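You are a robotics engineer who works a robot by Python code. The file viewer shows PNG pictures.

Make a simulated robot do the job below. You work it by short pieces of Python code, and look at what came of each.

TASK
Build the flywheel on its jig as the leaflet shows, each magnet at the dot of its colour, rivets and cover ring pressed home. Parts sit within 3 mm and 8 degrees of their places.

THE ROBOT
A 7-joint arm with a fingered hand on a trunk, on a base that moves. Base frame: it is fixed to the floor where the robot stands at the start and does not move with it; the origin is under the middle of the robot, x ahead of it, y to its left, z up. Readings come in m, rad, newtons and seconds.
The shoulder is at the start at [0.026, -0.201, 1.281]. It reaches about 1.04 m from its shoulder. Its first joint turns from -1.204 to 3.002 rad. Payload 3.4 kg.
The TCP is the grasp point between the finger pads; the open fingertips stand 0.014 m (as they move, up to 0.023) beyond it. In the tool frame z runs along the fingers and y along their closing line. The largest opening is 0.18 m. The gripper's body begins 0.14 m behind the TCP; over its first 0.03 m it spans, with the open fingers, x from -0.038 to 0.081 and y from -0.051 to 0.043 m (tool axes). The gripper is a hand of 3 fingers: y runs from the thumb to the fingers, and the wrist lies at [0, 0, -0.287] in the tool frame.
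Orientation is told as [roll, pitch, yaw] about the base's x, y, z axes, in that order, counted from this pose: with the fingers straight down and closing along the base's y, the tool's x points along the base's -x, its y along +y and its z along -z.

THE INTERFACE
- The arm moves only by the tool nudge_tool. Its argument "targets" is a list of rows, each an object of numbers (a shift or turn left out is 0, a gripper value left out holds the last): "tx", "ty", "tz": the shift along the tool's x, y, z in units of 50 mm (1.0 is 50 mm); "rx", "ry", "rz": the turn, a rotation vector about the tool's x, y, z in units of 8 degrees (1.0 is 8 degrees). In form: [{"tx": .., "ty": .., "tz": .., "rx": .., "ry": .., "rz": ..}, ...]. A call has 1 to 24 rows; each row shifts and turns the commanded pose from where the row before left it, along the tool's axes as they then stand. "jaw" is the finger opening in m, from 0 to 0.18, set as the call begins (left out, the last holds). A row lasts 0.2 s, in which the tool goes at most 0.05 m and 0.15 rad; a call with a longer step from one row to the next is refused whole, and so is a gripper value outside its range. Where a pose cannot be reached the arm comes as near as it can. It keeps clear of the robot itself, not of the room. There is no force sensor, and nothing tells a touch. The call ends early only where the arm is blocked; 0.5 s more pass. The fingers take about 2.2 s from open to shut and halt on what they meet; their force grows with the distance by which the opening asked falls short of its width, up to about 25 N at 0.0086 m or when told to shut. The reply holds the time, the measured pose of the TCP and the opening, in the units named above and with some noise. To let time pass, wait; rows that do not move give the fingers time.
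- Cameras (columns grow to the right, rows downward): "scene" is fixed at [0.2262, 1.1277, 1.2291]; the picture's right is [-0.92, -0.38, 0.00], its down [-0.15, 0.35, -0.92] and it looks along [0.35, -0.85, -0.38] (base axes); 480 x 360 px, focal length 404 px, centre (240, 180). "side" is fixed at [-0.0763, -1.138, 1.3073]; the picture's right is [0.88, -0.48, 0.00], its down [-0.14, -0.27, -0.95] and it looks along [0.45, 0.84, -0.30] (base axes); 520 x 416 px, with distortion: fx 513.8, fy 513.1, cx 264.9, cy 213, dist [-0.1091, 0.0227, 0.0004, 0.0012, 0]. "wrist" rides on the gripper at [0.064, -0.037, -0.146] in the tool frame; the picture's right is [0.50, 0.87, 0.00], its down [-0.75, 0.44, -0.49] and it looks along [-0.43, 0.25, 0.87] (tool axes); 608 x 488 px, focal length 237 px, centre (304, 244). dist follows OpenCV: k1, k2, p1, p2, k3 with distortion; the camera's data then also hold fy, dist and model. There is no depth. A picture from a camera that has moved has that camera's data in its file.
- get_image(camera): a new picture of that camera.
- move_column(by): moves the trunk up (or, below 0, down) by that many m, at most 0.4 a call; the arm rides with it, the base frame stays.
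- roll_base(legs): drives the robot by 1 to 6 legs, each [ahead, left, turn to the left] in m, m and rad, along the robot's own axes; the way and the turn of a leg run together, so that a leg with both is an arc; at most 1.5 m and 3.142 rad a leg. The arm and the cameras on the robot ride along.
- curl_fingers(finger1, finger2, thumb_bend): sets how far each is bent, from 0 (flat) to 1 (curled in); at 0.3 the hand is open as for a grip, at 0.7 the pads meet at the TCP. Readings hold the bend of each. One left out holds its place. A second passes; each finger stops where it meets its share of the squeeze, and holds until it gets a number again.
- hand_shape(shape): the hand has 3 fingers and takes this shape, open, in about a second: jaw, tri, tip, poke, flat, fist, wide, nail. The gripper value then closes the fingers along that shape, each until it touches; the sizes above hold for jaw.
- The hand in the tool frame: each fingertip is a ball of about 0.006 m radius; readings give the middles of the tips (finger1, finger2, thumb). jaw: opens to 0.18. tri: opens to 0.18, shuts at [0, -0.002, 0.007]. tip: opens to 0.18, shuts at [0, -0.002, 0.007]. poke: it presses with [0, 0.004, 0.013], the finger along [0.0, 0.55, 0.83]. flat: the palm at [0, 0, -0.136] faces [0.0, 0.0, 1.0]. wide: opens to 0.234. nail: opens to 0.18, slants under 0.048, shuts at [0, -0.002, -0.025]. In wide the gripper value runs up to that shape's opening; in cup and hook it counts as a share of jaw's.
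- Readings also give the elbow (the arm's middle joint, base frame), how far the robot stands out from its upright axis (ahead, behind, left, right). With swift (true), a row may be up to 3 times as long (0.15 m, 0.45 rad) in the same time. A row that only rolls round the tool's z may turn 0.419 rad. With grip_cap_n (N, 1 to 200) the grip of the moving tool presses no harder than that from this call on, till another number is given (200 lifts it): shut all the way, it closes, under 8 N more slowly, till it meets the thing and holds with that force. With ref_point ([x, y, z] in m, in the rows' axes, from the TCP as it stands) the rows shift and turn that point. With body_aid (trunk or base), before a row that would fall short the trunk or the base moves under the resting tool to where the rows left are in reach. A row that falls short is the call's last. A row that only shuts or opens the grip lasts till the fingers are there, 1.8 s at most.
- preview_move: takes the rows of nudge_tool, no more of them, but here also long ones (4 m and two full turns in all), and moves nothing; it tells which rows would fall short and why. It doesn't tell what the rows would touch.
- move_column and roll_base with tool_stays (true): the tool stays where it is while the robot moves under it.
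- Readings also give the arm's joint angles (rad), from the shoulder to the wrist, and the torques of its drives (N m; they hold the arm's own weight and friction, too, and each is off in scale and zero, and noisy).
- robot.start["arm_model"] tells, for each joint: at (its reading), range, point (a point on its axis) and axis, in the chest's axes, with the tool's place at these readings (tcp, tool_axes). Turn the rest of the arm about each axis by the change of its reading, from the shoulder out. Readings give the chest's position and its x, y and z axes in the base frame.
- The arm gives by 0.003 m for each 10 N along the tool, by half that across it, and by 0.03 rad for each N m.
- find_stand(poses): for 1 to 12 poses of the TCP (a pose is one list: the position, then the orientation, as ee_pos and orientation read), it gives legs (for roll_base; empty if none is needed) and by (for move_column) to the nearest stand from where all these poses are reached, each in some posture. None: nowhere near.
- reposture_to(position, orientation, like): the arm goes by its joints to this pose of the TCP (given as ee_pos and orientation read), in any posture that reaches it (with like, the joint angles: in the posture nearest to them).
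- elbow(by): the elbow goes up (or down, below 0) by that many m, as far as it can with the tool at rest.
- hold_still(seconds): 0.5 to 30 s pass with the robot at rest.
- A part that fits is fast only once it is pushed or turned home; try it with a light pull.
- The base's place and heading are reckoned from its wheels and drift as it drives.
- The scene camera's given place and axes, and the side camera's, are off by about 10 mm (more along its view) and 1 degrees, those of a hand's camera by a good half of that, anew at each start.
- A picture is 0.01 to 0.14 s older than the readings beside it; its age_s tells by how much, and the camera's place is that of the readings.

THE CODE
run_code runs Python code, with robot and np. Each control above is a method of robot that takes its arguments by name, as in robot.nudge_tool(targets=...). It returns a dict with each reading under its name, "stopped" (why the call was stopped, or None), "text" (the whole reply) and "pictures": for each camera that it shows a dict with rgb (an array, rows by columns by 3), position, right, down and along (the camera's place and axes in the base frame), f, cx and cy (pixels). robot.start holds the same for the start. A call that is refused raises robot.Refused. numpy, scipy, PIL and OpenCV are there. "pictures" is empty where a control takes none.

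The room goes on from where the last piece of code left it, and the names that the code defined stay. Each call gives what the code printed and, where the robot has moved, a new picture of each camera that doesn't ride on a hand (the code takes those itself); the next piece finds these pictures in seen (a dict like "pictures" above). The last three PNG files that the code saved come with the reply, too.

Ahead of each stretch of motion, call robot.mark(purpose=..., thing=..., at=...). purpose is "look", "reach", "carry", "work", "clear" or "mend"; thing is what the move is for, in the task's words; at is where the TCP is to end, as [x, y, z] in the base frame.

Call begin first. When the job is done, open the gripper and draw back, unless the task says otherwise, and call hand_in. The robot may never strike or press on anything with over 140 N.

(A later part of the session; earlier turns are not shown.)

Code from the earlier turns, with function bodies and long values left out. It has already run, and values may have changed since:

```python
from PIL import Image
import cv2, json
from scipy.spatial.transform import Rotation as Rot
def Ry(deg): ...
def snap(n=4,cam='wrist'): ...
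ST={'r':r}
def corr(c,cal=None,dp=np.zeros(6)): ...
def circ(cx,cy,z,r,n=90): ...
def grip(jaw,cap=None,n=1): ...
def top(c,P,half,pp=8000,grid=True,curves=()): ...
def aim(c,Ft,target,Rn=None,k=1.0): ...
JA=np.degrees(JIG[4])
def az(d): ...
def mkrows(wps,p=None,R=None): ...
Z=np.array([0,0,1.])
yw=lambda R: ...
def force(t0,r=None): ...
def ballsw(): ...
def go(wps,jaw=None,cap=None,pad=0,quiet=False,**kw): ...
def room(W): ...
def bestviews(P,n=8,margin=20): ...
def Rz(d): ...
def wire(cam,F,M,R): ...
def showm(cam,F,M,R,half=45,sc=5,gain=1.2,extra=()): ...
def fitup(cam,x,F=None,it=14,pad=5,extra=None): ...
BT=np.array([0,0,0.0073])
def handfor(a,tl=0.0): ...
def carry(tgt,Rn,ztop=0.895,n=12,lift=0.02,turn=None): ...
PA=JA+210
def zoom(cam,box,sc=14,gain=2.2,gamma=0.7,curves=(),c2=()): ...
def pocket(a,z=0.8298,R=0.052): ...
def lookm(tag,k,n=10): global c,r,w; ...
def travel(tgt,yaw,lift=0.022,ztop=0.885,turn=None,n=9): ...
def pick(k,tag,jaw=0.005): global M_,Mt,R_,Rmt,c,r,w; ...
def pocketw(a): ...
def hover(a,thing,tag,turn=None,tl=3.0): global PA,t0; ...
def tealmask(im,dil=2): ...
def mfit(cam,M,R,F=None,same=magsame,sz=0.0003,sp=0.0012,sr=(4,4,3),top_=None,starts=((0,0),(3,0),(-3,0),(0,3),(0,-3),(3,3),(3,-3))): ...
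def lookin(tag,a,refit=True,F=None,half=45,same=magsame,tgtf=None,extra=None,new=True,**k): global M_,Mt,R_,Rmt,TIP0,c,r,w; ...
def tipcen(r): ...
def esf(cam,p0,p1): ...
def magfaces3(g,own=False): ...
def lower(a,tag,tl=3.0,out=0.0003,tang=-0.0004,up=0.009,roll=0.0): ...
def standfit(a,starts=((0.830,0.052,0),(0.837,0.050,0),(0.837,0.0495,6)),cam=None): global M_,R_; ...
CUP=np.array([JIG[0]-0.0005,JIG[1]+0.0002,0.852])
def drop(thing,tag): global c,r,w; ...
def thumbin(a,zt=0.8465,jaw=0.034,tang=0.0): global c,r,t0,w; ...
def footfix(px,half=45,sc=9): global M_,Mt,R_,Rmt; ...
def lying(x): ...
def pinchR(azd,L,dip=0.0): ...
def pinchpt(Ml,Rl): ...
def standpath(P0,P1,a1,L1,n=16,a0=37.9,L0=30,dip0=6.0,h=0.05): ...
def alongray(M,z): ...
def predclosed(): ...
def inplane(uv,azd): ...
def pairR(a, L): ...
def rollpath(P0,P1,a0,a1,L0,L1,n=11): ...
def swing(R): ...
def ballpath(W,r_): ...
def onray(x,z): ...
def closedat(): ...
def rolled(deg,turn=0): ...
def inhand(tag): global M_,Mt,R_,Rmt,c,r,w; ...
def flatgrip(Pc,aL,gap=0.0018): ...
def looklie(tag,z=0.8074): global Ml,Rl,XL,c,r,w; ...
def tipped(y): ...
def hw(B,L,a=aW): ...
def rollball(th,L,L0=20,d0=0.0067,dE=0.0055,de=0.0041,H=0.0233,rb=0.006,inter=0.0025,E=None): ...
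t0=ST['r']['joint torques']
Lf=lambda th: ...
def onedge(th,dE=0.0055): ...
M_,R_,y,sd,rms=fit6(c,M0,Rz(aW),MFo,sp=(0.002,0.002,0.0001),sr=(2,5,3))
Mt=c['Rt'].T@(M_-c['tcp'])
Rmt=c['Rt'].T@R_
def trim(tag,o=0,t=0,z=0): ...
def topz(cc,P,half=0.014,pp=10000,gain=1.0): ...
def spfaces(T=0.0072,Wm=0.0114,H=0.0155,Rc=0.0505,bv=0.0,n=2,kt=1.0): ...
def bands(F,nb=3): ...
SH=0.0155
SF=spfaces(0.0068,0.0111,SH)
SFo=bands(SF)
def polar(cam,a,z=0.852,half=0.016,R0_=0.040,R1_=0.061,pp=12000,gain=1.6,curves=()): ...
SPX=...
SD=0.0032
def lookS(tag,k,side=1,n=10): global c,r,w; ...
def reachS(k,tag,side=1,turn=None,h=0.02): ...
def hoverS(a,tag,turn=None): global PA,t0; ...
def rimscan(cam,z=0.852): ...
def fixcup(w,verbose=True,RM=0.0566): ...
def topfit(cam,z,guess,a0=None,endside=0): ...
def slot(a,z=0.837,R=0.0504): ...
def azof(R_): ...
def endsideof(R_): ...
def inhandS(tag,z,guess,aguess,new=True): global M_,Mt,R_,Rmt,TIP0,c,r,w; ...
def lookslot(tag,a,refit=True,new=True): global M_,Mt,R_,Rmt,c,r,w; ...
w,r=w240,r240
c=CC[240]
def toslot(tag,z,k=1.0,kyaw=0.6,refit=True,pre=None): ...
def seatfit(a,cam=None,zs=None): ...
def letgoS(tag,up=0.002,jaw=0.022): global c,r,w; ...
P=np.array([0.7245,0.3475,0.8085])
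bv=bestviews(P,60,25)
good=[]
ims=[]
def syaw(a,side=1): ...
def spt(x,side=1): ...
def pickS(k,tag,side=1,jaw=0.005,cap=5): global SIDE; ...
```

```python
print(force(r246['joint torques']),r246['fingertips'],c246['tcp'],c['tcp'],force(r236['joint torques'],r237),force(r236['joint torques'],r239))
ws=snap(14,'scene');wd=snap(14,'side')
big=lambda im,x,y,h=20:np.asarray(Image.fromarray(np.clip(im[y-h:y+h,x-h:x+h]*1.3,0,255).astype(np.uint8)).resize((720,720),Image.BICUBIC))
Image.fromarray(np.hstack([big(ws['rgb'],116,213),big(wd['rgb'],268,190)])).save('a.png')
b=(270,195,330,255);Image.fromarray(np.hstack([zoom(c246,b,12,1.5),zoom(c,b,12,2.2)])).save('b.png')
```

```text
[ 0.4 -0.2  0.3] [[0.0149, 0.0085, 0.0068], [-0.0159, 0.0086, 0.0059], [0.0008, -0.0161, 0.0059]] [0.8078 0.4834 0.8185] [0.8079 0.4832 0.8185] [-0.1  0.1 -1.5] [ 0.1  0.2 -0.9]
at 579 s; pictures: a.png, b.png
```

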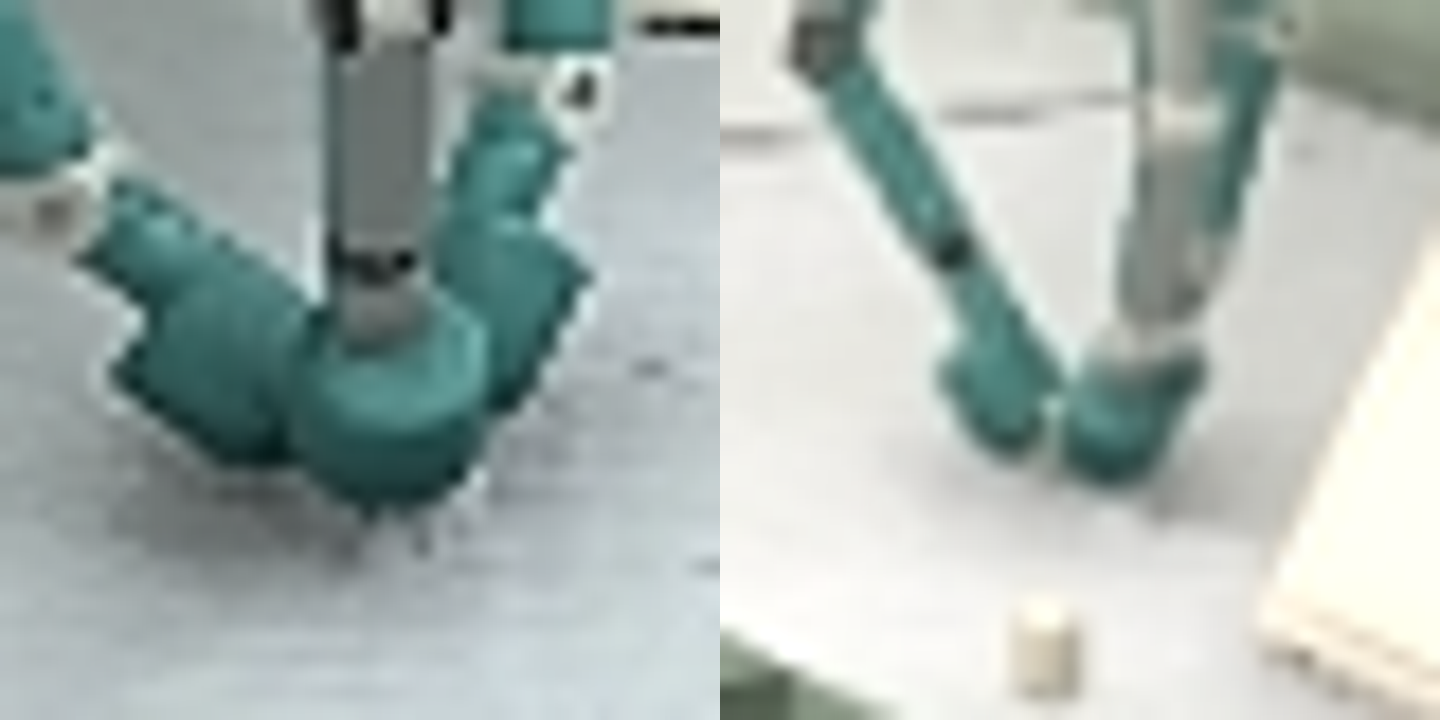

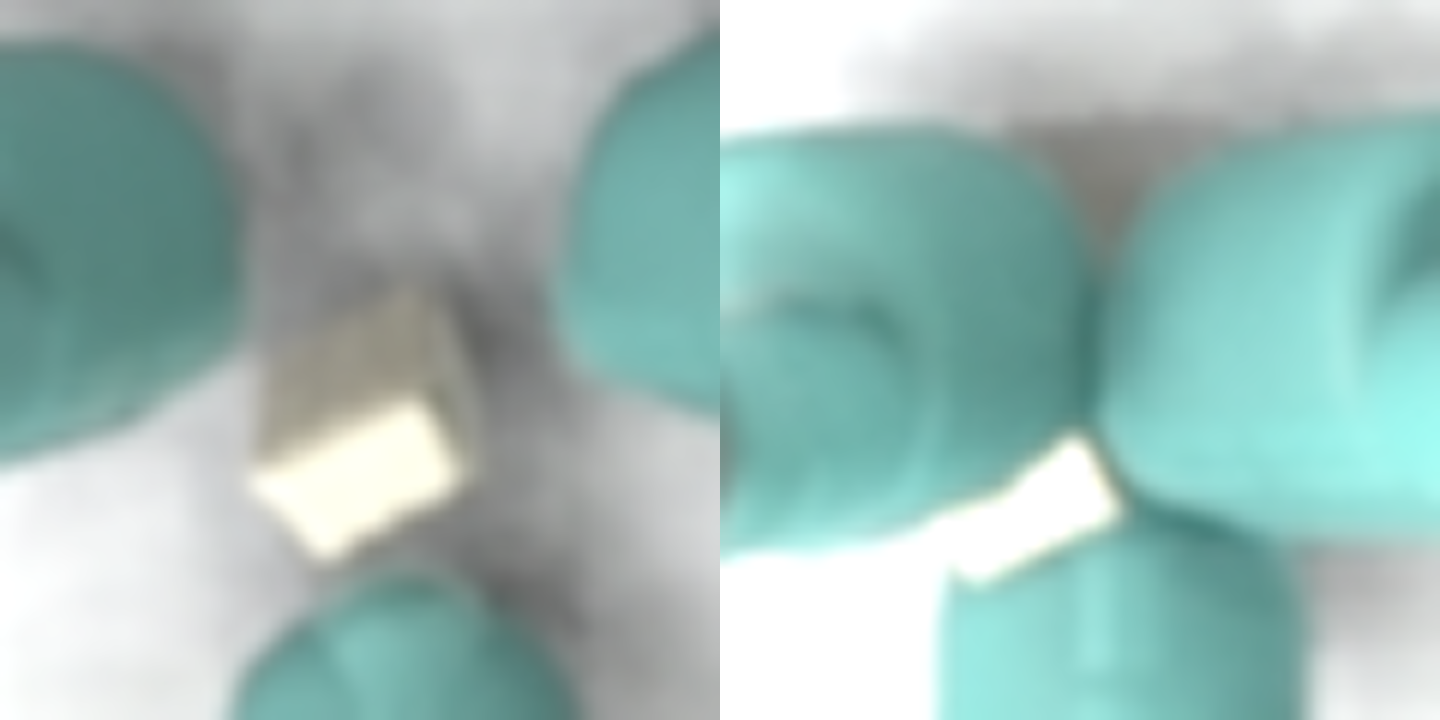

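```python
grip(0.0088,5);inhandS(247,0.8005+SH,M_,109.6)
```

```text
t 579.8 pos [0.8074 0.4838 0.8191] err mm [-1.2  2.3  0.2] rot err deg [ 0.09 -0.07  0.17] w 0.008 q [ 1.42  0.51 -1.89  0.7  -1.35  1.2  -1.58] stopped None
tips [[0.0084, 0.0055, 0.0065], [-0.0089, 0.0056, 0.0068], [-0.0001, -0.01, 0.0068]] [0.69, 0.68, 0.68]
in hand [-0.0058 -0.0035  0.018 ] yaw-a 123.8 [ 5.6 10.9] [[0.5, -16.8, 11.6], [-9.2, -2.5, 11.2], [8.6, -1.1, 11.2]]
at 580 s; pictures: scene, side, a.png
```

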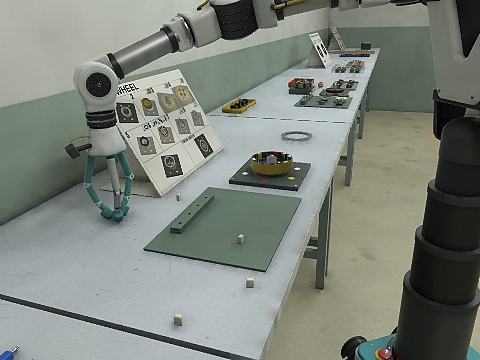

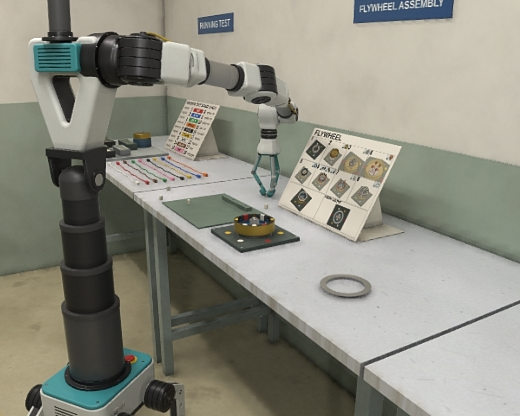

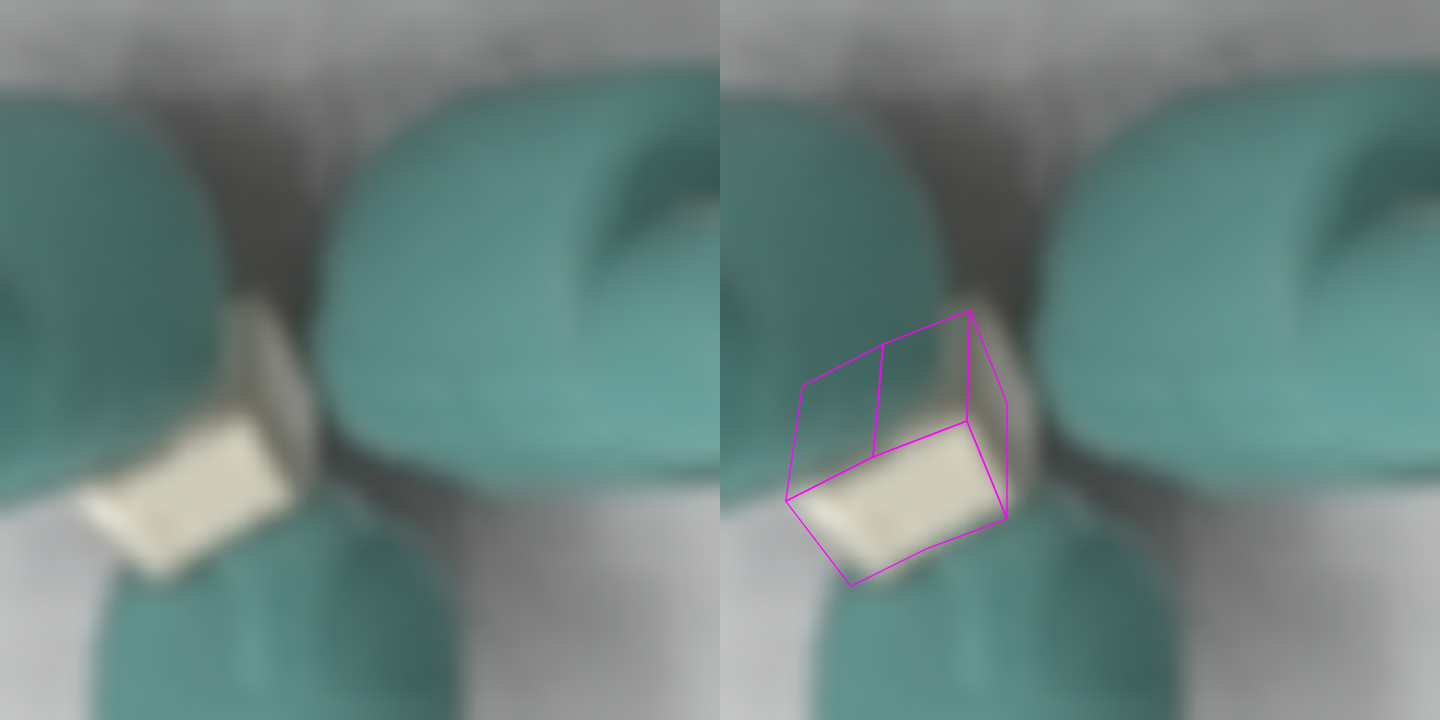

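```python
def topfit(cam,z,guess,a0=None,endside=0):
    pp=20000;half=0.010;P=np.array([guess[0],guess[1],z]);im=top(cam,P,half,pp,grid=False).astype(np.float32);n=im.shape[0];cs=slice(n//2-40,n//2+40)
    v=im[...,2];ref=np.percentile(v[cs,cs],75);warm=im[...,0]-im[...,2];wr=np.median(warm[cs,cs][v[cs,cs]>=ref*0.9])
    m=((v>0.82*ref)&(warm>0.5*wr)&(warm<2.2*wr))
    yy,xx=np.mgrid[0:n,0:n];X=half-(yy+0.5)/pp;Y=half-(xx+0.5)/pp
    if a0 is not None: m&=(np.abs(X*az(a0)[0]+Y*az(a0)[1])<0.0055)&(np.abs(-X*az(a0)[1]+Y*az(a0)[0])<0.0085)
    m=cv2.morphologyEx(m.astype(np.uint8),cv2.MORPH_OPEN,cv2.getStructuringElement(cv2.MORPH_ELLIPSE,(31,31)));k,lab,st,cen=cv2.connectedComponentsWithStats(m);j=1+np.argmax(st[1:,4]);s=lab==j
    Q=np.c_[P[0]+X[s],P[1]+Y[s]];mu=Q.mean(0);ev,V=np.linalg.eigh(np.cov(Q.T));im[cv2.morphologyEx(s.astype(np.uint8),cv2.MORPH_GRADIENT,np.ones((2,2)))>0]=(255,0,255)
    sz=np.sqrt(12*ev);a_=np.degrees(np.arctan2(V[1,0],V[0,0]))
    if a0 is not None:
        a_=a0+(a_-a0+90)%180-90;mu=mu+az(a_+90)[:2]*endside*max(0,min(0.0012,0.0100-sz[1]))/2
    return np.r_[mu,z],a_,sz,im.astype(np.uint8)
grip(0.0068,5);inhandS(248,0.8005+SH,M_-az(200)*0.001,109.6)
```

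```text
t 580.2 pos [0.8074 0.4838 0.8191] err mm [-1.2  2.3  0.2] rot err deg [ 0.09 -0.07  0.17] w 0.0071 q [ 1.42  0.51 -1.89  0.7  -1.35  1.2  -1.58] stopped None
tips [[0.0084, 0.0055, 0.0065], [-0.0089, 0.0056, 0.0068], [-0.0001, -0.01, 0.0068]] [0.68, 0.68, 0.69]
in hand [-0.0051 -0.0026  0.018 ] yaw-a 119.0 [5.4 9.8] [[-0.6, -15.7, 11.6], [-9.0, -0.7, 11.2], [8.9, -0.8, 11.2]]
at 580 s; pictures: scene, side, a.png
```

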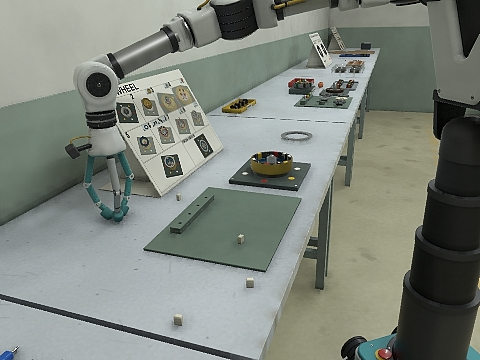

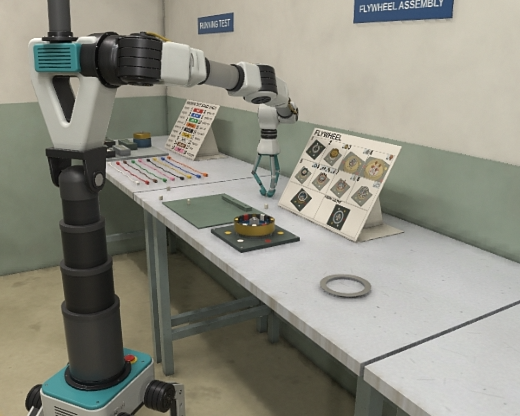

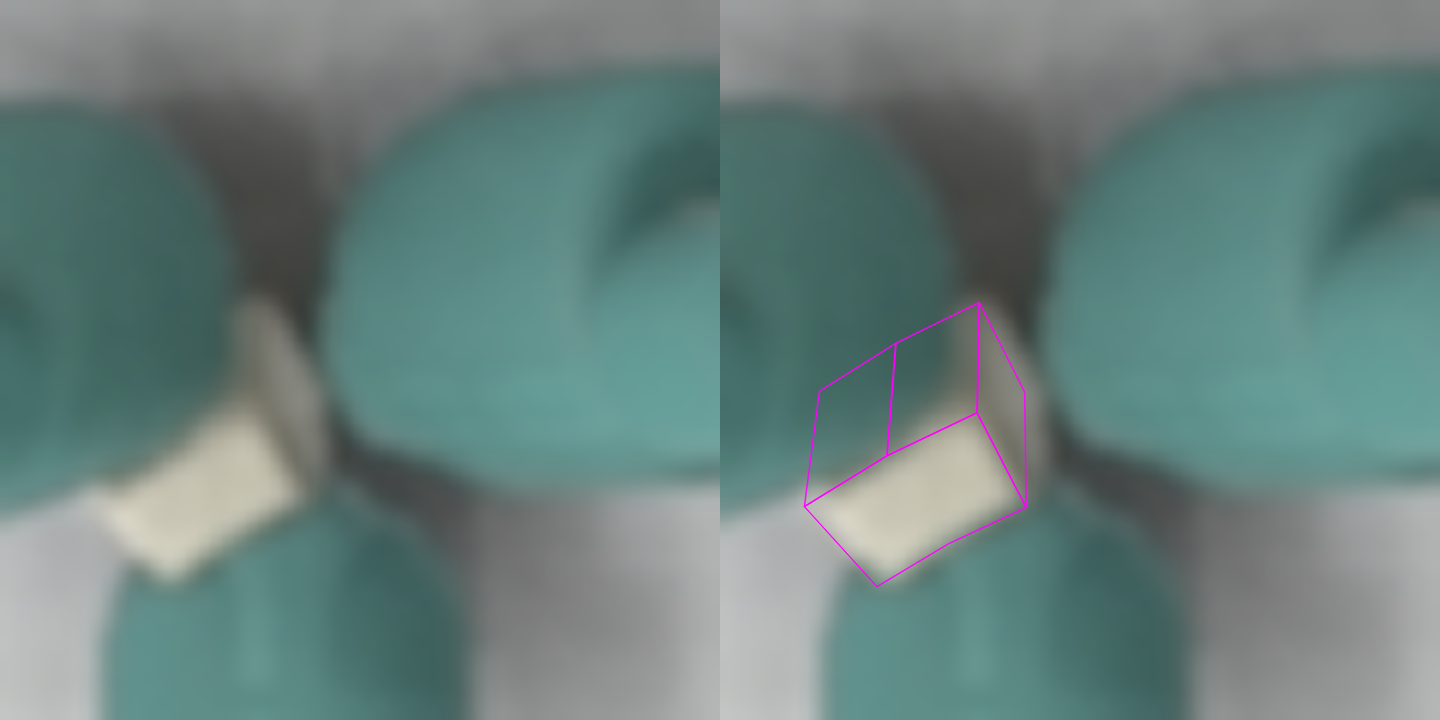

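```python
def hoverS(a,tag,turn=None):
    global t0,PA
    PA=a;Rn=handfor(a,0)@(c['Rt'].T@ST['R']);tgt=aim(c,Mt,slot(a,0.857)+np.array([0.0005,-0.0007,0]),Rn,k=0.5);W=carry(tgt,Rn,ztop=0.888,turn=turn,n=10);print(len(mkrows(W)[0]),'rows, yaw %.0f'%yw(Rn),room(W))
    robot.mark(purpose='carry',thing='spacer',at=list(tgt-Z*0.012))
    go(W);t0=ST['r']['joint torques'];out=lookslot(tag,a)
    Image.fromarray(np.hstack([polar(c,JA+60*k,half=0.0125,gain=1.2) for k in range(6)])).save('b.png');return out
e,rv=hoverS(JA+60,249,turn=-48)
```

```text
17 rows, yaw 181 leaf 0.138 low 0.964
t 584.4 pos [0.5855 0.1542 0.8753] err mm [1.  0.1 0.1] rot err deg [-0.06 -0.   -0.02] w 0.0068 q [ 1.65  1.59 -2.02  2.11 -1.78  1.25 -0.34] stopped None
moved in hand [-0.3 -0.6  0. ] -0.3 [5.4 9.4]
foot (out,tang,up) [-0.1 -1.4 19.4] turn [ 0.2 -0.1 -0.4] balls over rim [16.  15.2 15.7] F [0. 0. 0.] [[0.0084, 0.0055, 0.0065], [-0.008, 0.0055, 0.0073], [-0.0001, -0.01, 0.0068]]
at 584 s; pictures: scene, side, a.png, b.png
```

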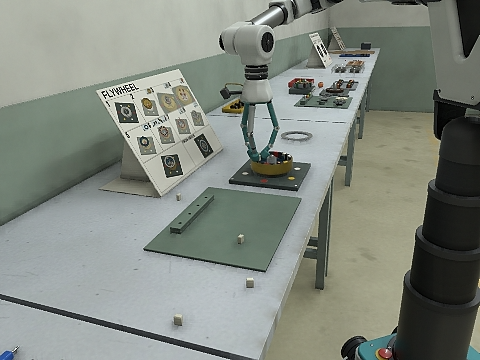

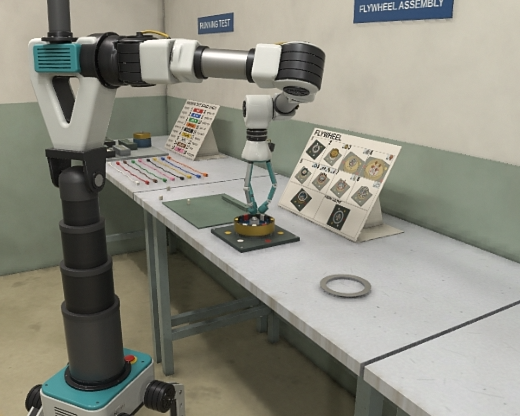

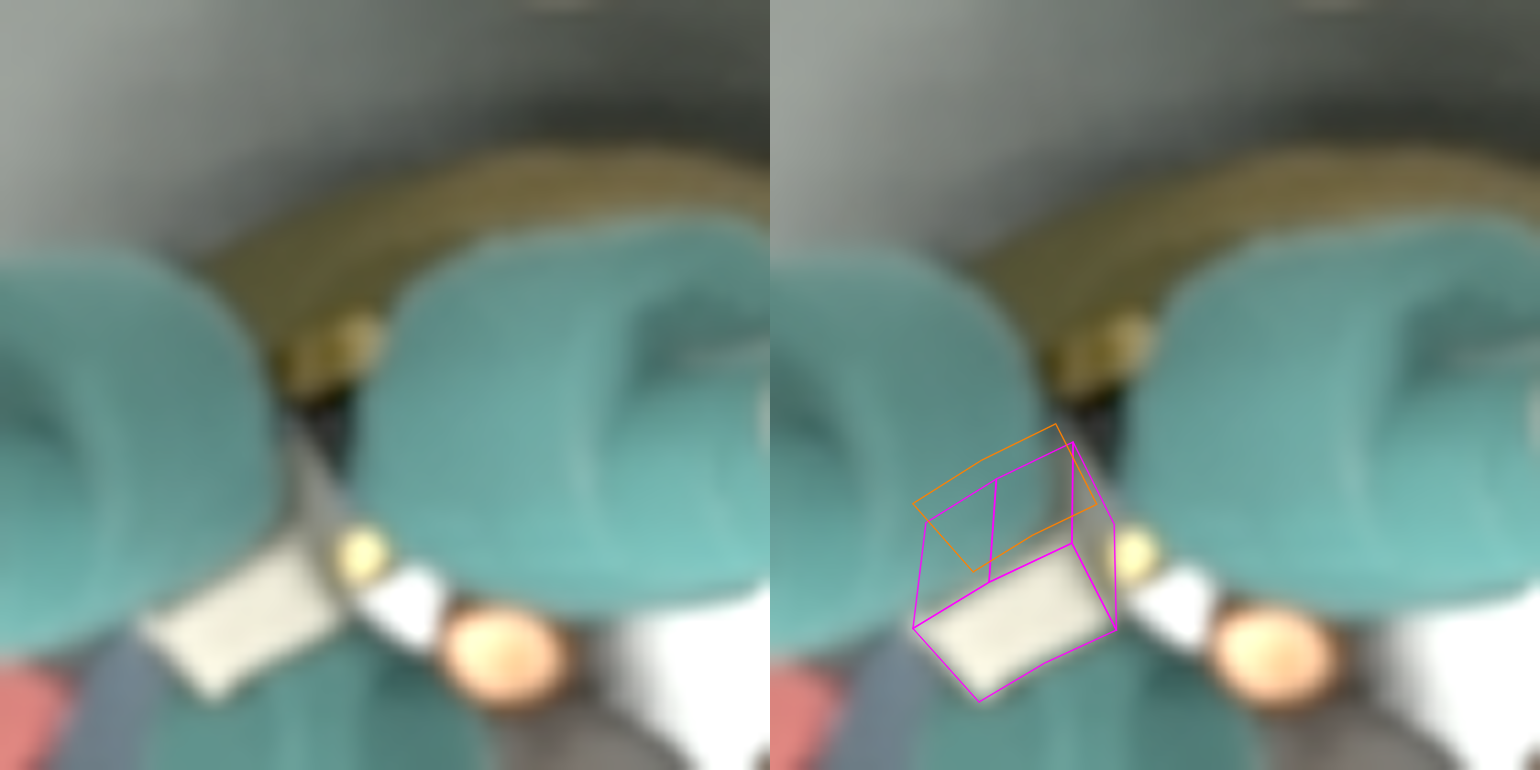

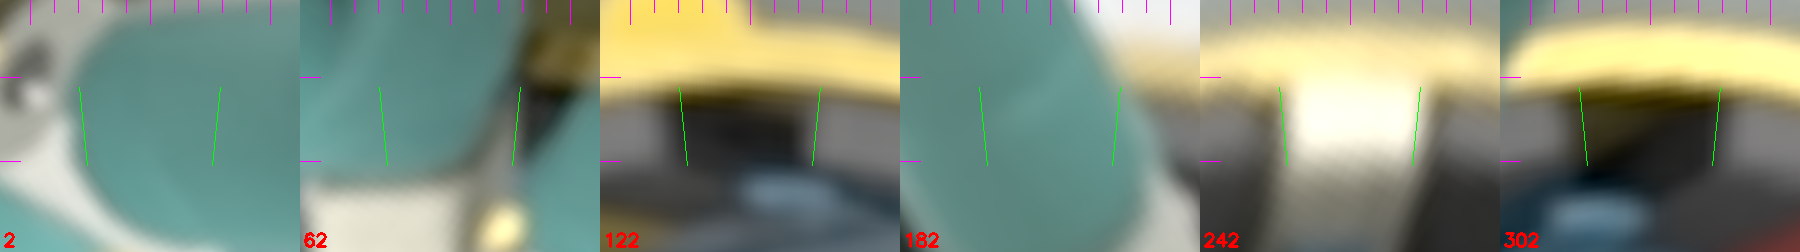

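```python
_=fixcup(w,True)
b=(288,210,316,246);Image.fromarray(np.hstack([zoom(c248,b,20,1.8),zoom(c,b,20,1.8),zoom(c,b,20,1.8,curves=wire(c,SF,M_,R_),c2=[slot(PA,0.852)+np.vstack([SF[0][0],SF[0][0][:1]])*[1,1,0]@Rz(PA).T]+[circ(np.r_[CUP[:2],0.852],R_) for R_ in (0.0547,0.0585)])])).save('a.png')
```

```text
rim: n 30 shift [ 0.12 -0.87 -0.03] width 4.3 rms 0.14
Traceback (most recent call last):
  File "code401", line 2, in <module>
    b=(288,210,316,246);Image.fromarray(np.hstack([zoom(c248,b,20,1.8),zoom(c,b,20,1.8),zoom(c,b,20,1.8,curves=wire(c,SF,M_,R_),c2=[slot(PA,0.852)+np.vstack([SF[0][0],SF[0][0][:1]])*[1,1,0]@Rz(PA).T]+[circ(np.r_[CUP[:2],0.852],R_) for R_ in (0.0547,0.0585)])])).save('a.png')
                                                                                                                                                                                                         ~~~~^^^^^^^^^^^^^^^^^^^^^^^^^
TypeError: circ() missing 2 required positional arguments: 'z' and 'r'
at 584 s; pictures: none, as the robot has not moved
```

```python
ringw=lambda R,z=0.852:np.array([np.r_[CUP[:2],z]+az(a_)*R for a_ in np.linspace(0,360,181)])
def footpic(ref=None):
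    b=(288,210,316,246);ims=[zoom(c,b,20,1.8),zoom(c,b,20,1.8,curves=wire(c,SF,M_,R_),c2=[slot(PA,0.852)+np.vstack([SF[0][0],SF[0][0][:1]])*[1,1,0]@Rz(PA).T,ringw(0.0547),ringw(0.0585)])]
    Image.fromarray(np.hstack(([zoom(ref,b,20,1.8)] if ref is not None else [])+ims)).save('a.png')
footpic(c248)
```

```text
at 584 s; pictures: a.png
```

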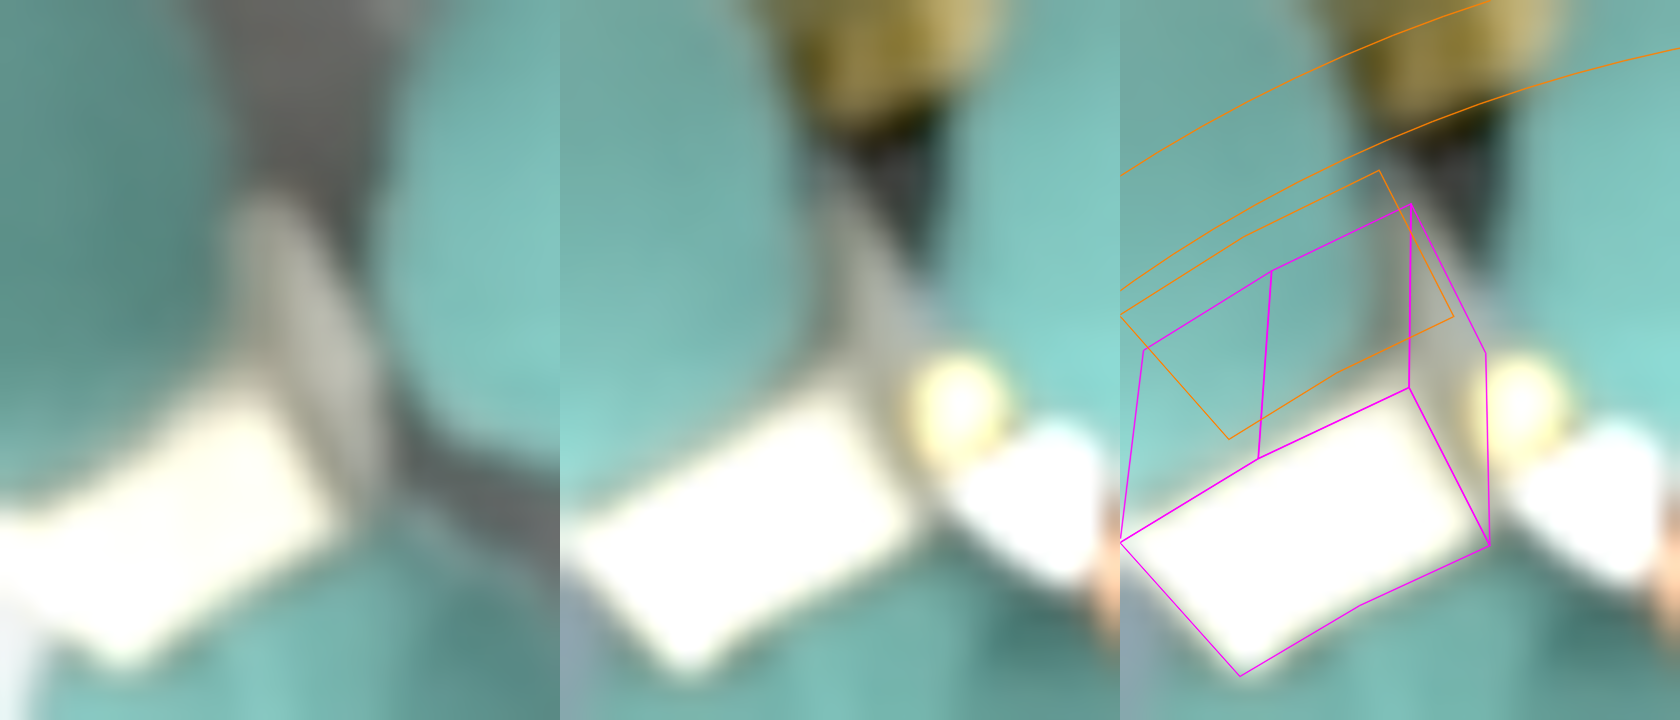

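```python
def settilt(out_mm,tang_mm):
    global Mt,Rmt,M_,R_
    T=M_+R_[:,2]*SH;R_=R_@Rot.from_rotvec([tang_mm/15.5,-out_mm/15.5,0]).as_matrix();M_=T-R_[:,2]*SH;Mt=c['Rt'].T@(M_-c['tcp']);Rmt=c['Rt'].T@R_
def toslot(tag,z,k=1.0,kr=0.8,refit=True,pre=(0.5,1),out=0.0):
    rv=Rot.from_matrix(R_@Rz(PA).T).as_rotvec();Rn=Rot.from_rotvec(-rv*kr).as_matrix()@ST['R'];t1=aim(c,Mt,slot(PA,z)+az(PA)*out,Rn);pA=ST['p'].copy()
    W=[(np.r_[t1[:2],pA[2]+(t1[2]-pA[2])*s],Rn) for s in pre];go(W,quiet=True);return lookslot(tag,PA,refit)
settilt(1.4,0)
e,rv=toslot(250,0.8535);footpic()
```

```text
moved in hand [-0. -0.  0.] 1.4 [5.6 9.5]
foot (out,tang,up) [-0.1  0.8 16.8] turn [-0.1 -1.1  1.5] balls over rim [13.4 13.1 12.4] F [-0.5  0.2 -0.5] [[0.0084, 0.0055, 0.0065], [-0.008, 0.0055, 0.0073], [-0.0001, -0.01, 0.0068]]
at 585 s; pictures: scene, side, a.png
```

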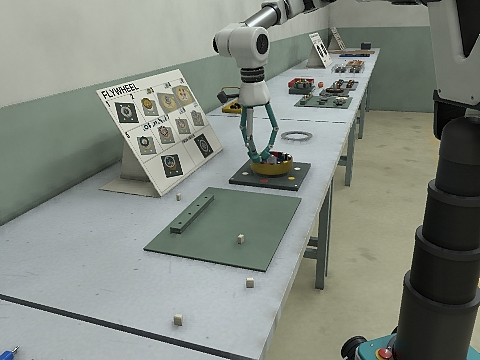

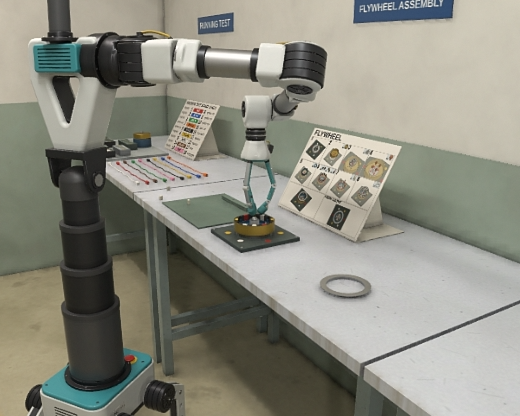

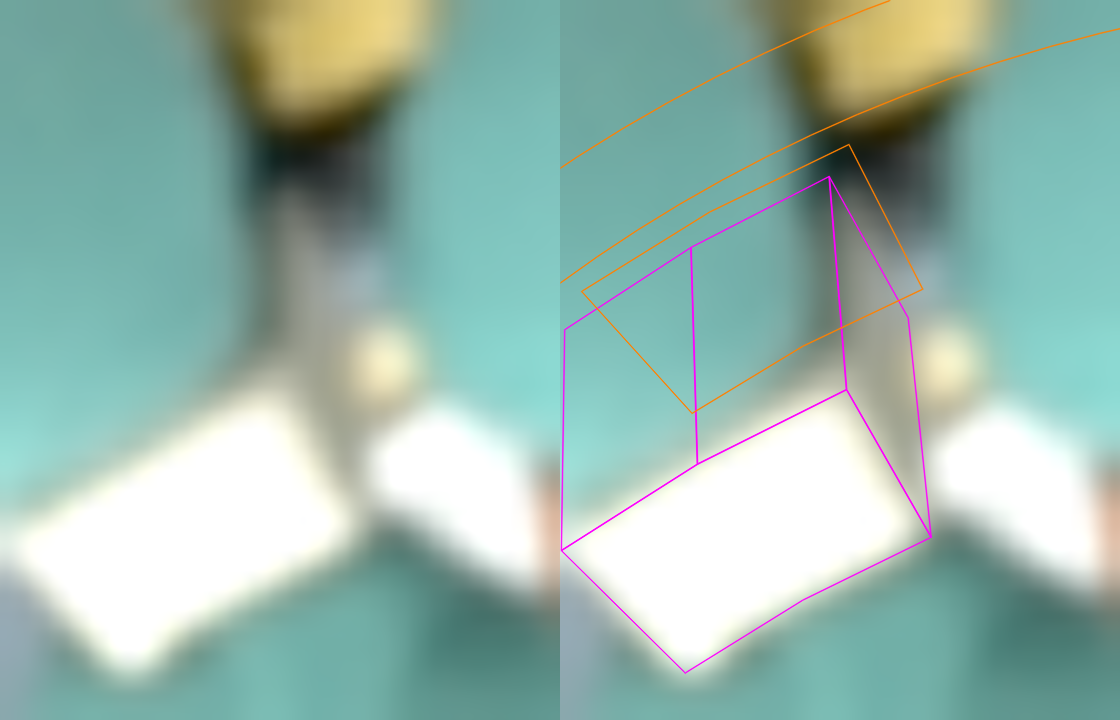

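```python
def insertS(tag,e,k=0.7,level=7.4):
    pA=ST['p'].copy();d_=-Rz(PA)@np.r_[e[0]-0.0003,e[1],0]*k;h=np.sort(ballsw()[:,2])[1]-0.852-level/1000
    go([(pA+d_-Z*0.001,None),(pA+d_-Z*h*0.55,None),(pA+d_-Z*h,None)],quiet=True);out=lookslot(tag,PA,refit=False);footpic();return out
e,rv=insertS(251,e)
```

```text
foot (out,tang,up) [ 1.1 -0.8 11.7] turn [-0.2 -1.1  1.6] balls over rim [7.6 8.1 7.3] F [-0.7 -0.1  3.2] [[0.0078, 0.0055, 0.0073], [-0.008, 0.0055, 0.0073], [-0.0001, -0.01, 0.0068]]
at 587 s; pictures: scene, side, a.png
```

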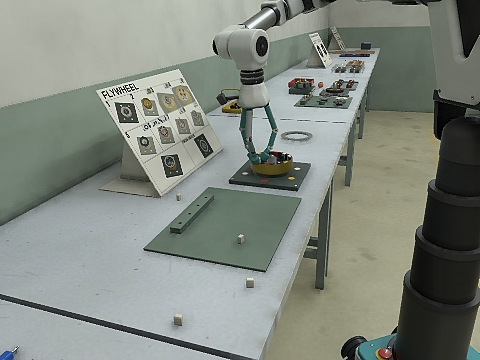

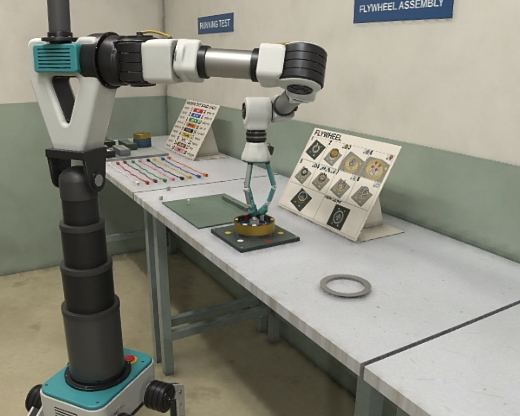

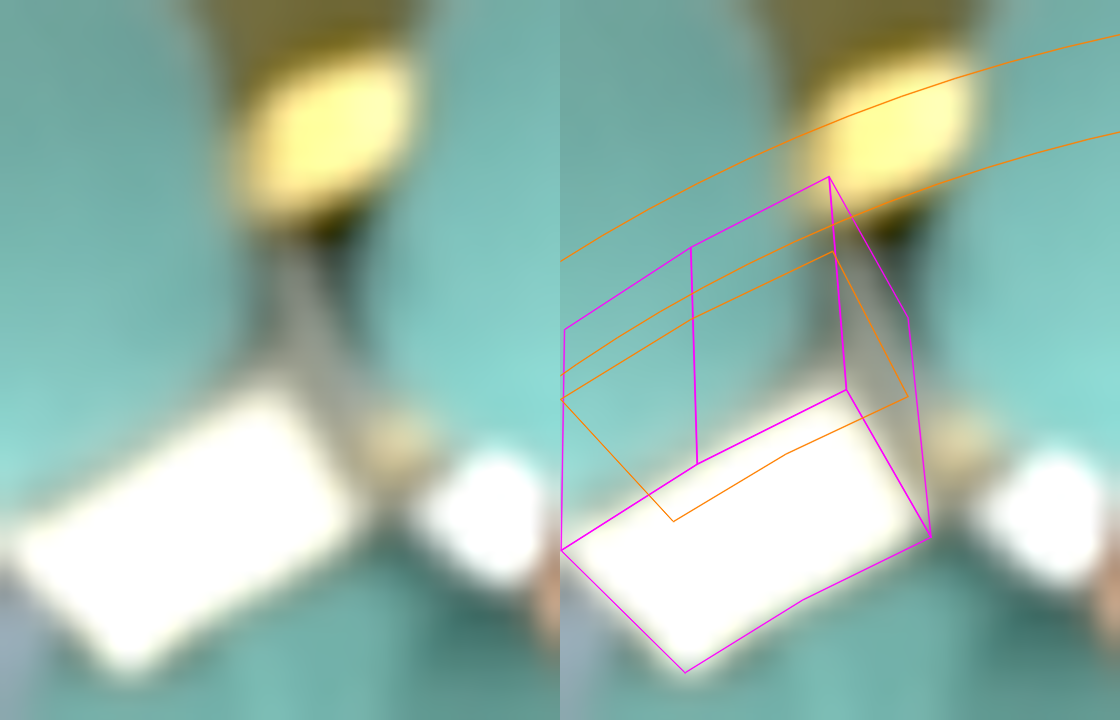

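```python
letgoS(252,0.0015)
```

```text
[[0.0187, 0.0099, 0.0069], [-0.0149, 0.008, 0.0073], [-0.0002, -0.0171, 0.007]] [-0.5  0.7 -0.4] [7.5 8.1 6.3]
at 588 s; pictures: scene, side, a.png
```

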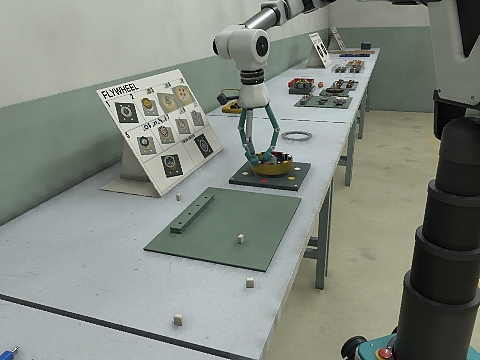

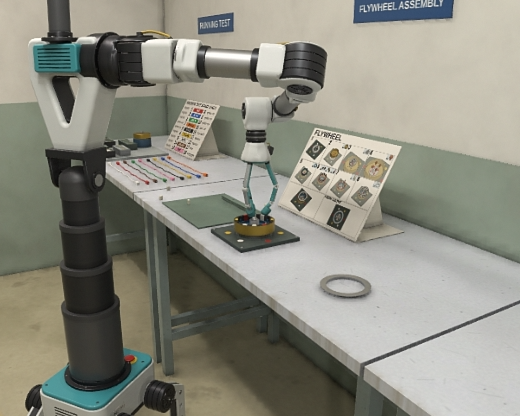

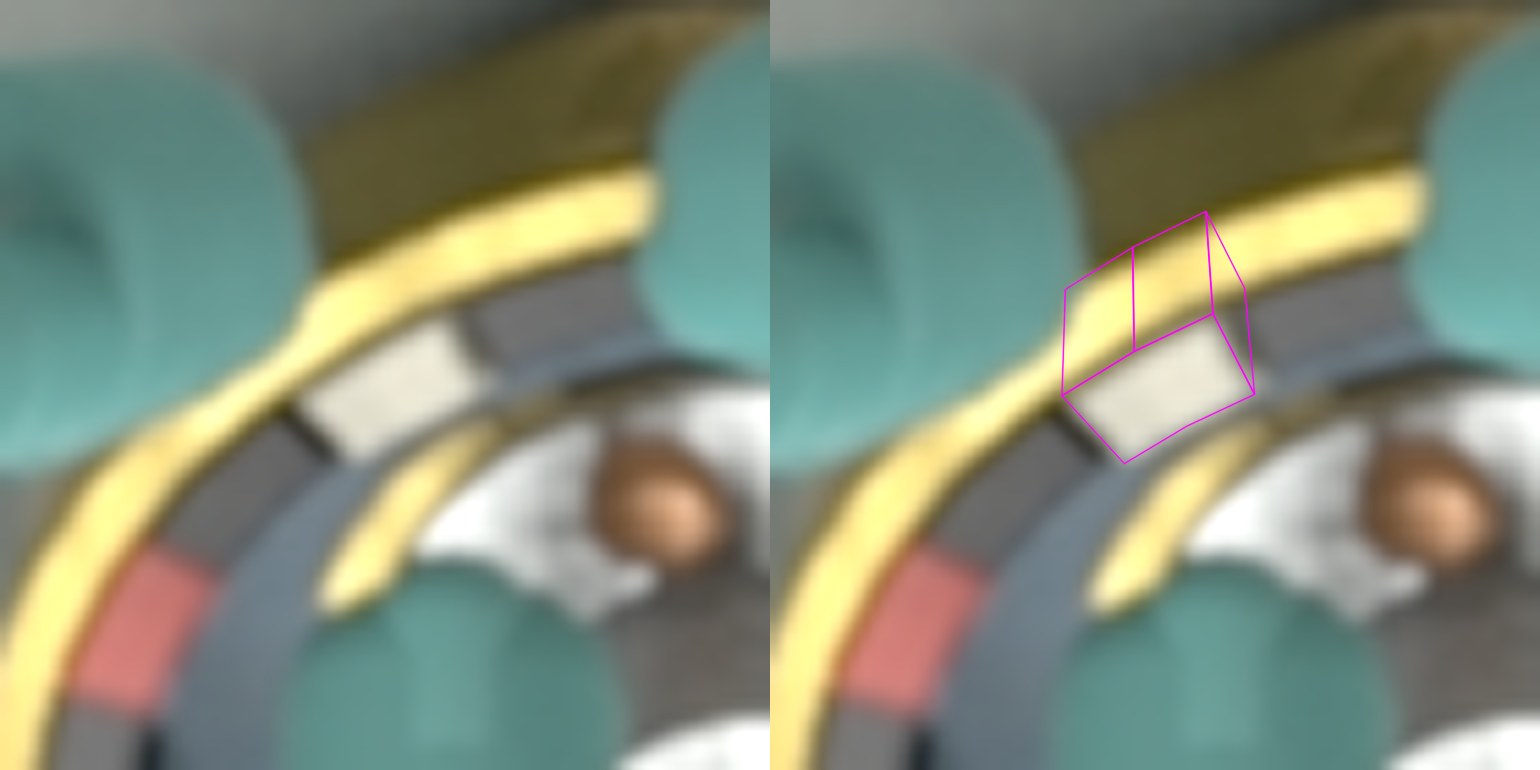

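```python
def syaw(a,side=1): return a+(300 if side>0 else 120)
def spt(x,side=1): return np.array(x[:3])+az(x[3]+90)*0.0045*side+Z*(0.0195-0.0073)
def pickS(k,tag,side=1,jaw=0.0064,cap=5):
    global SIDE
    x=SPX[k];Rn=Ry(syaw(x[3],side));tgt=aim(c,BT,spt(x,side),Rn);tgt[2]=aim(c,BT,spt(x,side),Rn,k=0.5)[2]-0.0003;pA=ST['p'].copy();h=pA[2]-tgt[2];SIDE=side
    go([(np.r_[tgt[:2],pA[2]-0.4*h],Rn),(np.r_[tgt[:2],pA[2]-0.82*h],None),(tgt,None)],quiet=True)
    x,e=lookS(tag,k,side)
    if abs(e[0])>0.0016 or abs(e[1])>0.002 or not -0.0016<e[2]<0.0011:
        go([(ST['p']-Rz(x[3])@e*0.8,None)],quiet=True);x,e=lookS(tag,k,side)
        if e[2]>0.0014 or np.abs(e[:2]).max()>0.0024: print('NOT CLOSED');return
    grip(jaw,cap);inhandS(tag+1,x[2]+SH,x,x[3])
reachS('D',253,side=-1,turn=38)
```

```text
20 rows leaf 0.226 low 0.980
t 592.1 pos [0.507  0.7326 0.8401] err mm [-1.  -0.5  0.1] rot err deg [0.06 0.2  0.14] w 0.0216 q [ 1.43 -0.04 -1.83  0.73 -1.49  1.29 -0.76] stopped None
D [ 0.5036  0.7323  0.8005 93.088 ] rms 4.5 tcp-grip (out,tang,up) [-0.1  0.5 19.4] yaw err 5.0 balls [[1.2, -21.8, 31.6], [-15.1, 3.6, 31.6], [13.8, 5.9, 31.9]]
at 592 s; pictures: scene, side, a.png
```

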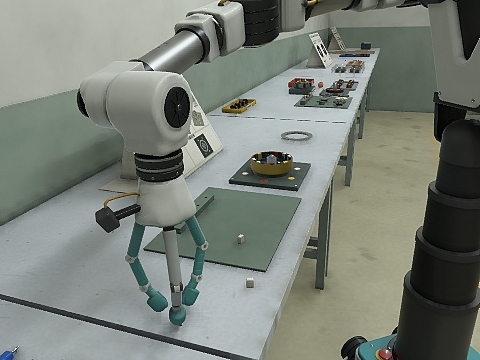

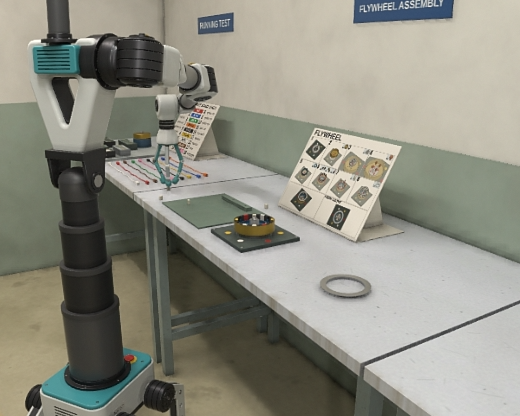

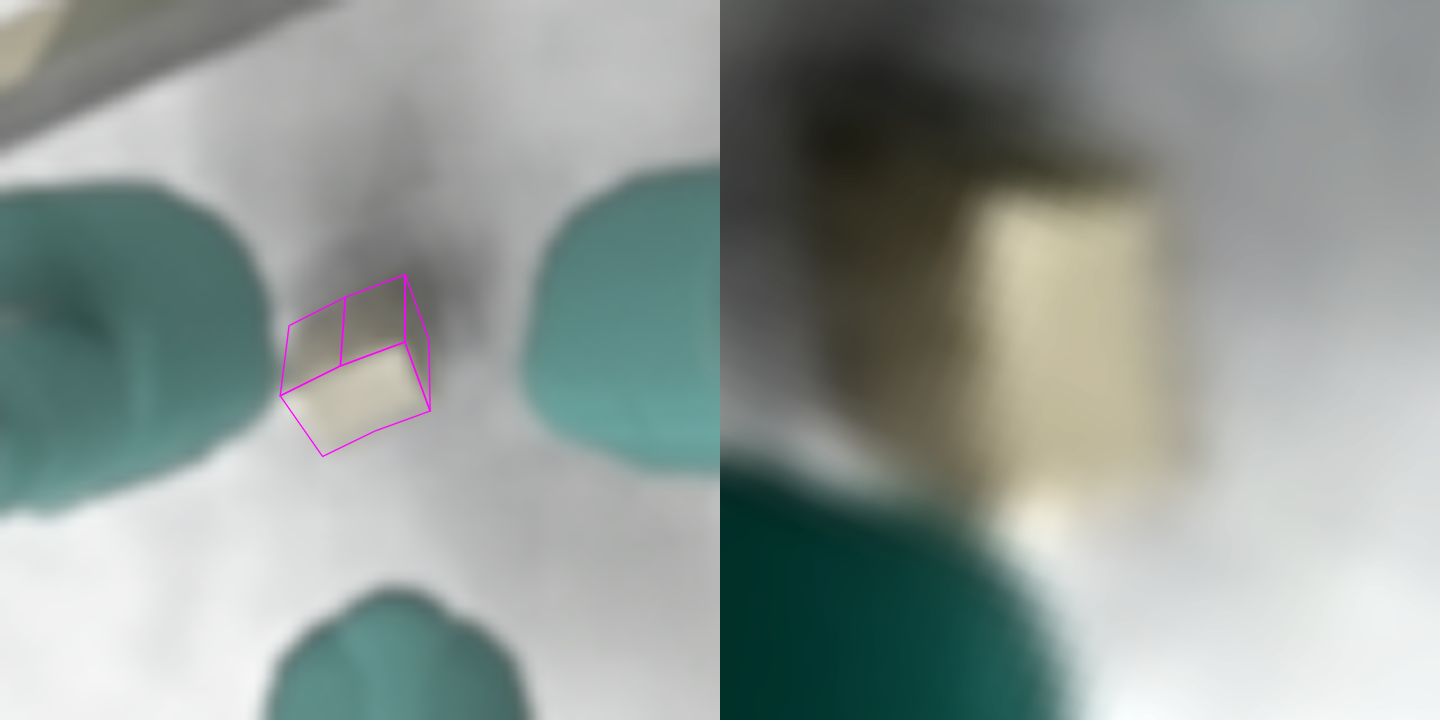

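```python
SPX['D'][3]=96.5
pickS('D',254,side=-1)
```

```text
D [ 0.5042  0.7328  0.8005 95.9434] rms 6.5 tcp-grip (out,tang,up) [1.9 0.3 0.2] yaw err 0.7 balls [[1.8, -22.0, 12.3], [-12.6, 4.5, 12.4], [16.5, 4.7, 12.7]]
D [ 0.5045  0.7326  0.8005 96.7637] rms 7.5 tcp-grip (out,tang,up) [ 0.   0.4 -1.3] yaw err -0.2 balls [[-0.4, -21.9, 10.8], [-14.3, 4.9, 10.9], [14.7, 4.6, 11.2]]
t 595.1 pos [0.5078 0.7328 0.8196] err mm [-1.   0.8 -0.3] rot err deg [0.02 0.16 0.09] w 0.0087 q [ 1.4  -0.06 -1.83  0.68 -1.5   1.26 -0.76] stopped None
tips [[0.0065, 0.0046, 0.0057], [-0.0078, 0.0062, 0.0065], [-0.001, -0.0087, 0.0059]] [0.7, 0.69, 0.68]
in hand [-0.0036 -0.0006  0.0181] yaw-a 118.9 [5.5 9.3] [[0.3, -11.4, 12.3], [-8.0, 0.4, 11.6], [8.4, 1.6, 12.2]]
at 595 s; pictures: scene, side, a.png
```

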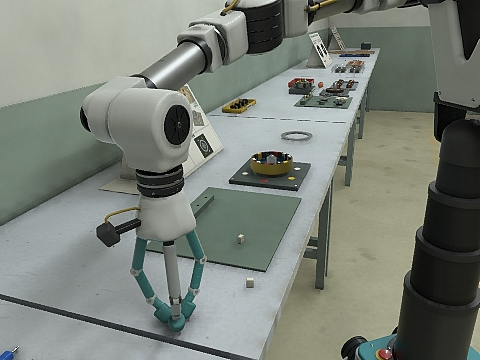

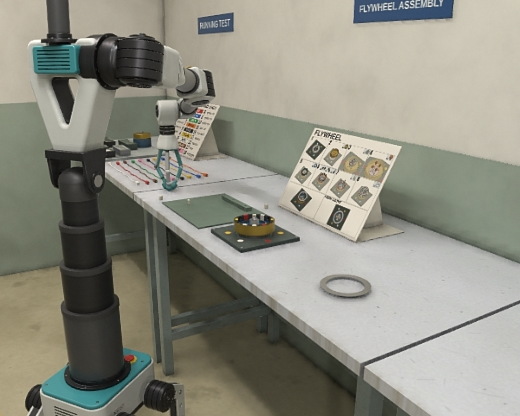

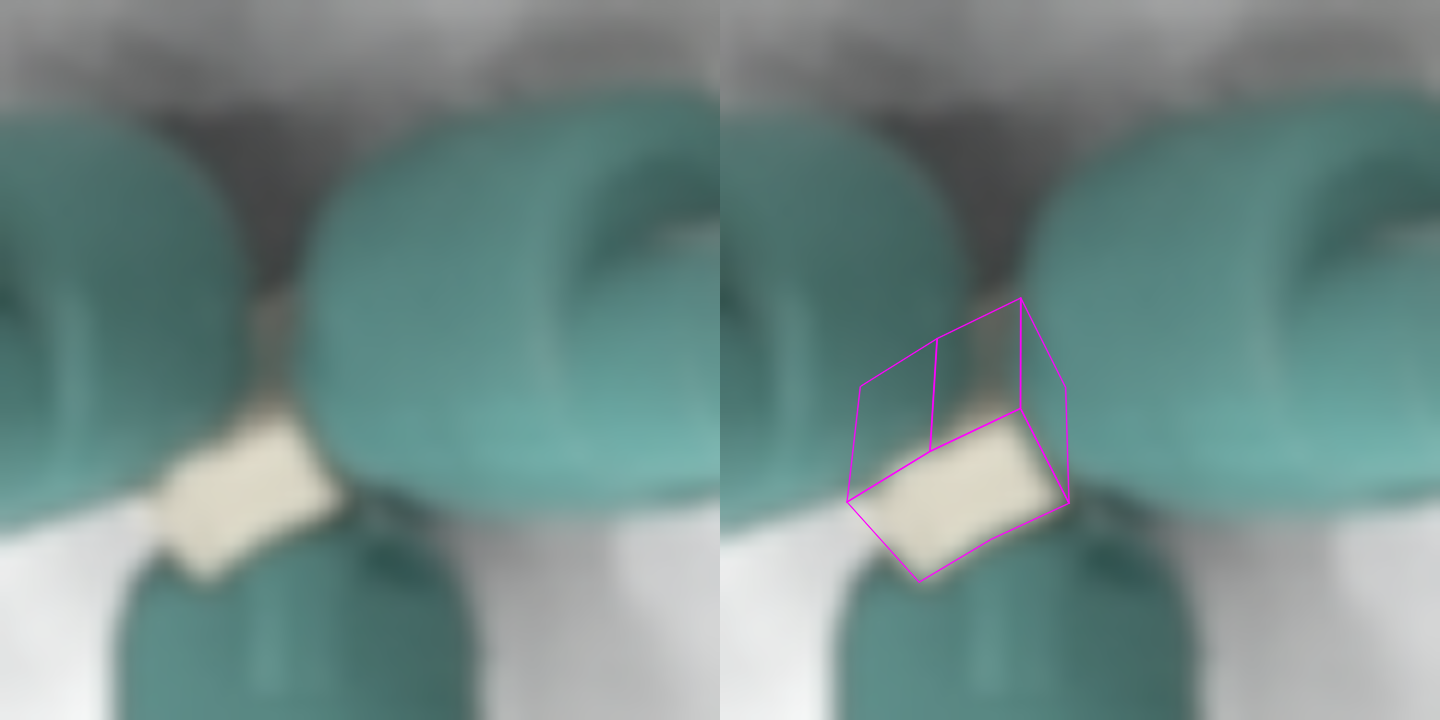

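```python
cref=c
e,rv=hoverS(JA,256,turn=-94);footpic(cref)
```

```text
28 rows, yaw 121 leaf 0.203 low 0.965
t 601.6 pos [0.6082 0.1125 0.876 ] err mm [0.1 0.8 0.3] rot err deg [ 0.03 -0.05  0.17] w 0.0094 q [ 1.6   1.7  -1.94  2.06 -1.75  1.26  0.55] stopped None
moved in hand [0.6 0.5 0. ] -1.7 [5.2 9.7]
foot (out,tang,up) [ 0.7  1.2 19.4] turn [-0.2  0.1 -1.7] balls over rim [16.8 17.1 14.9] F [0. 0. 0.] [[0.0073, 0.0028, 0.0057], [-0.009, 0.0039, 0.0054], [-0.0003, -0.0094, 0.0076]]
at 602 s; pictures: scene, side, b.png, a.png
```

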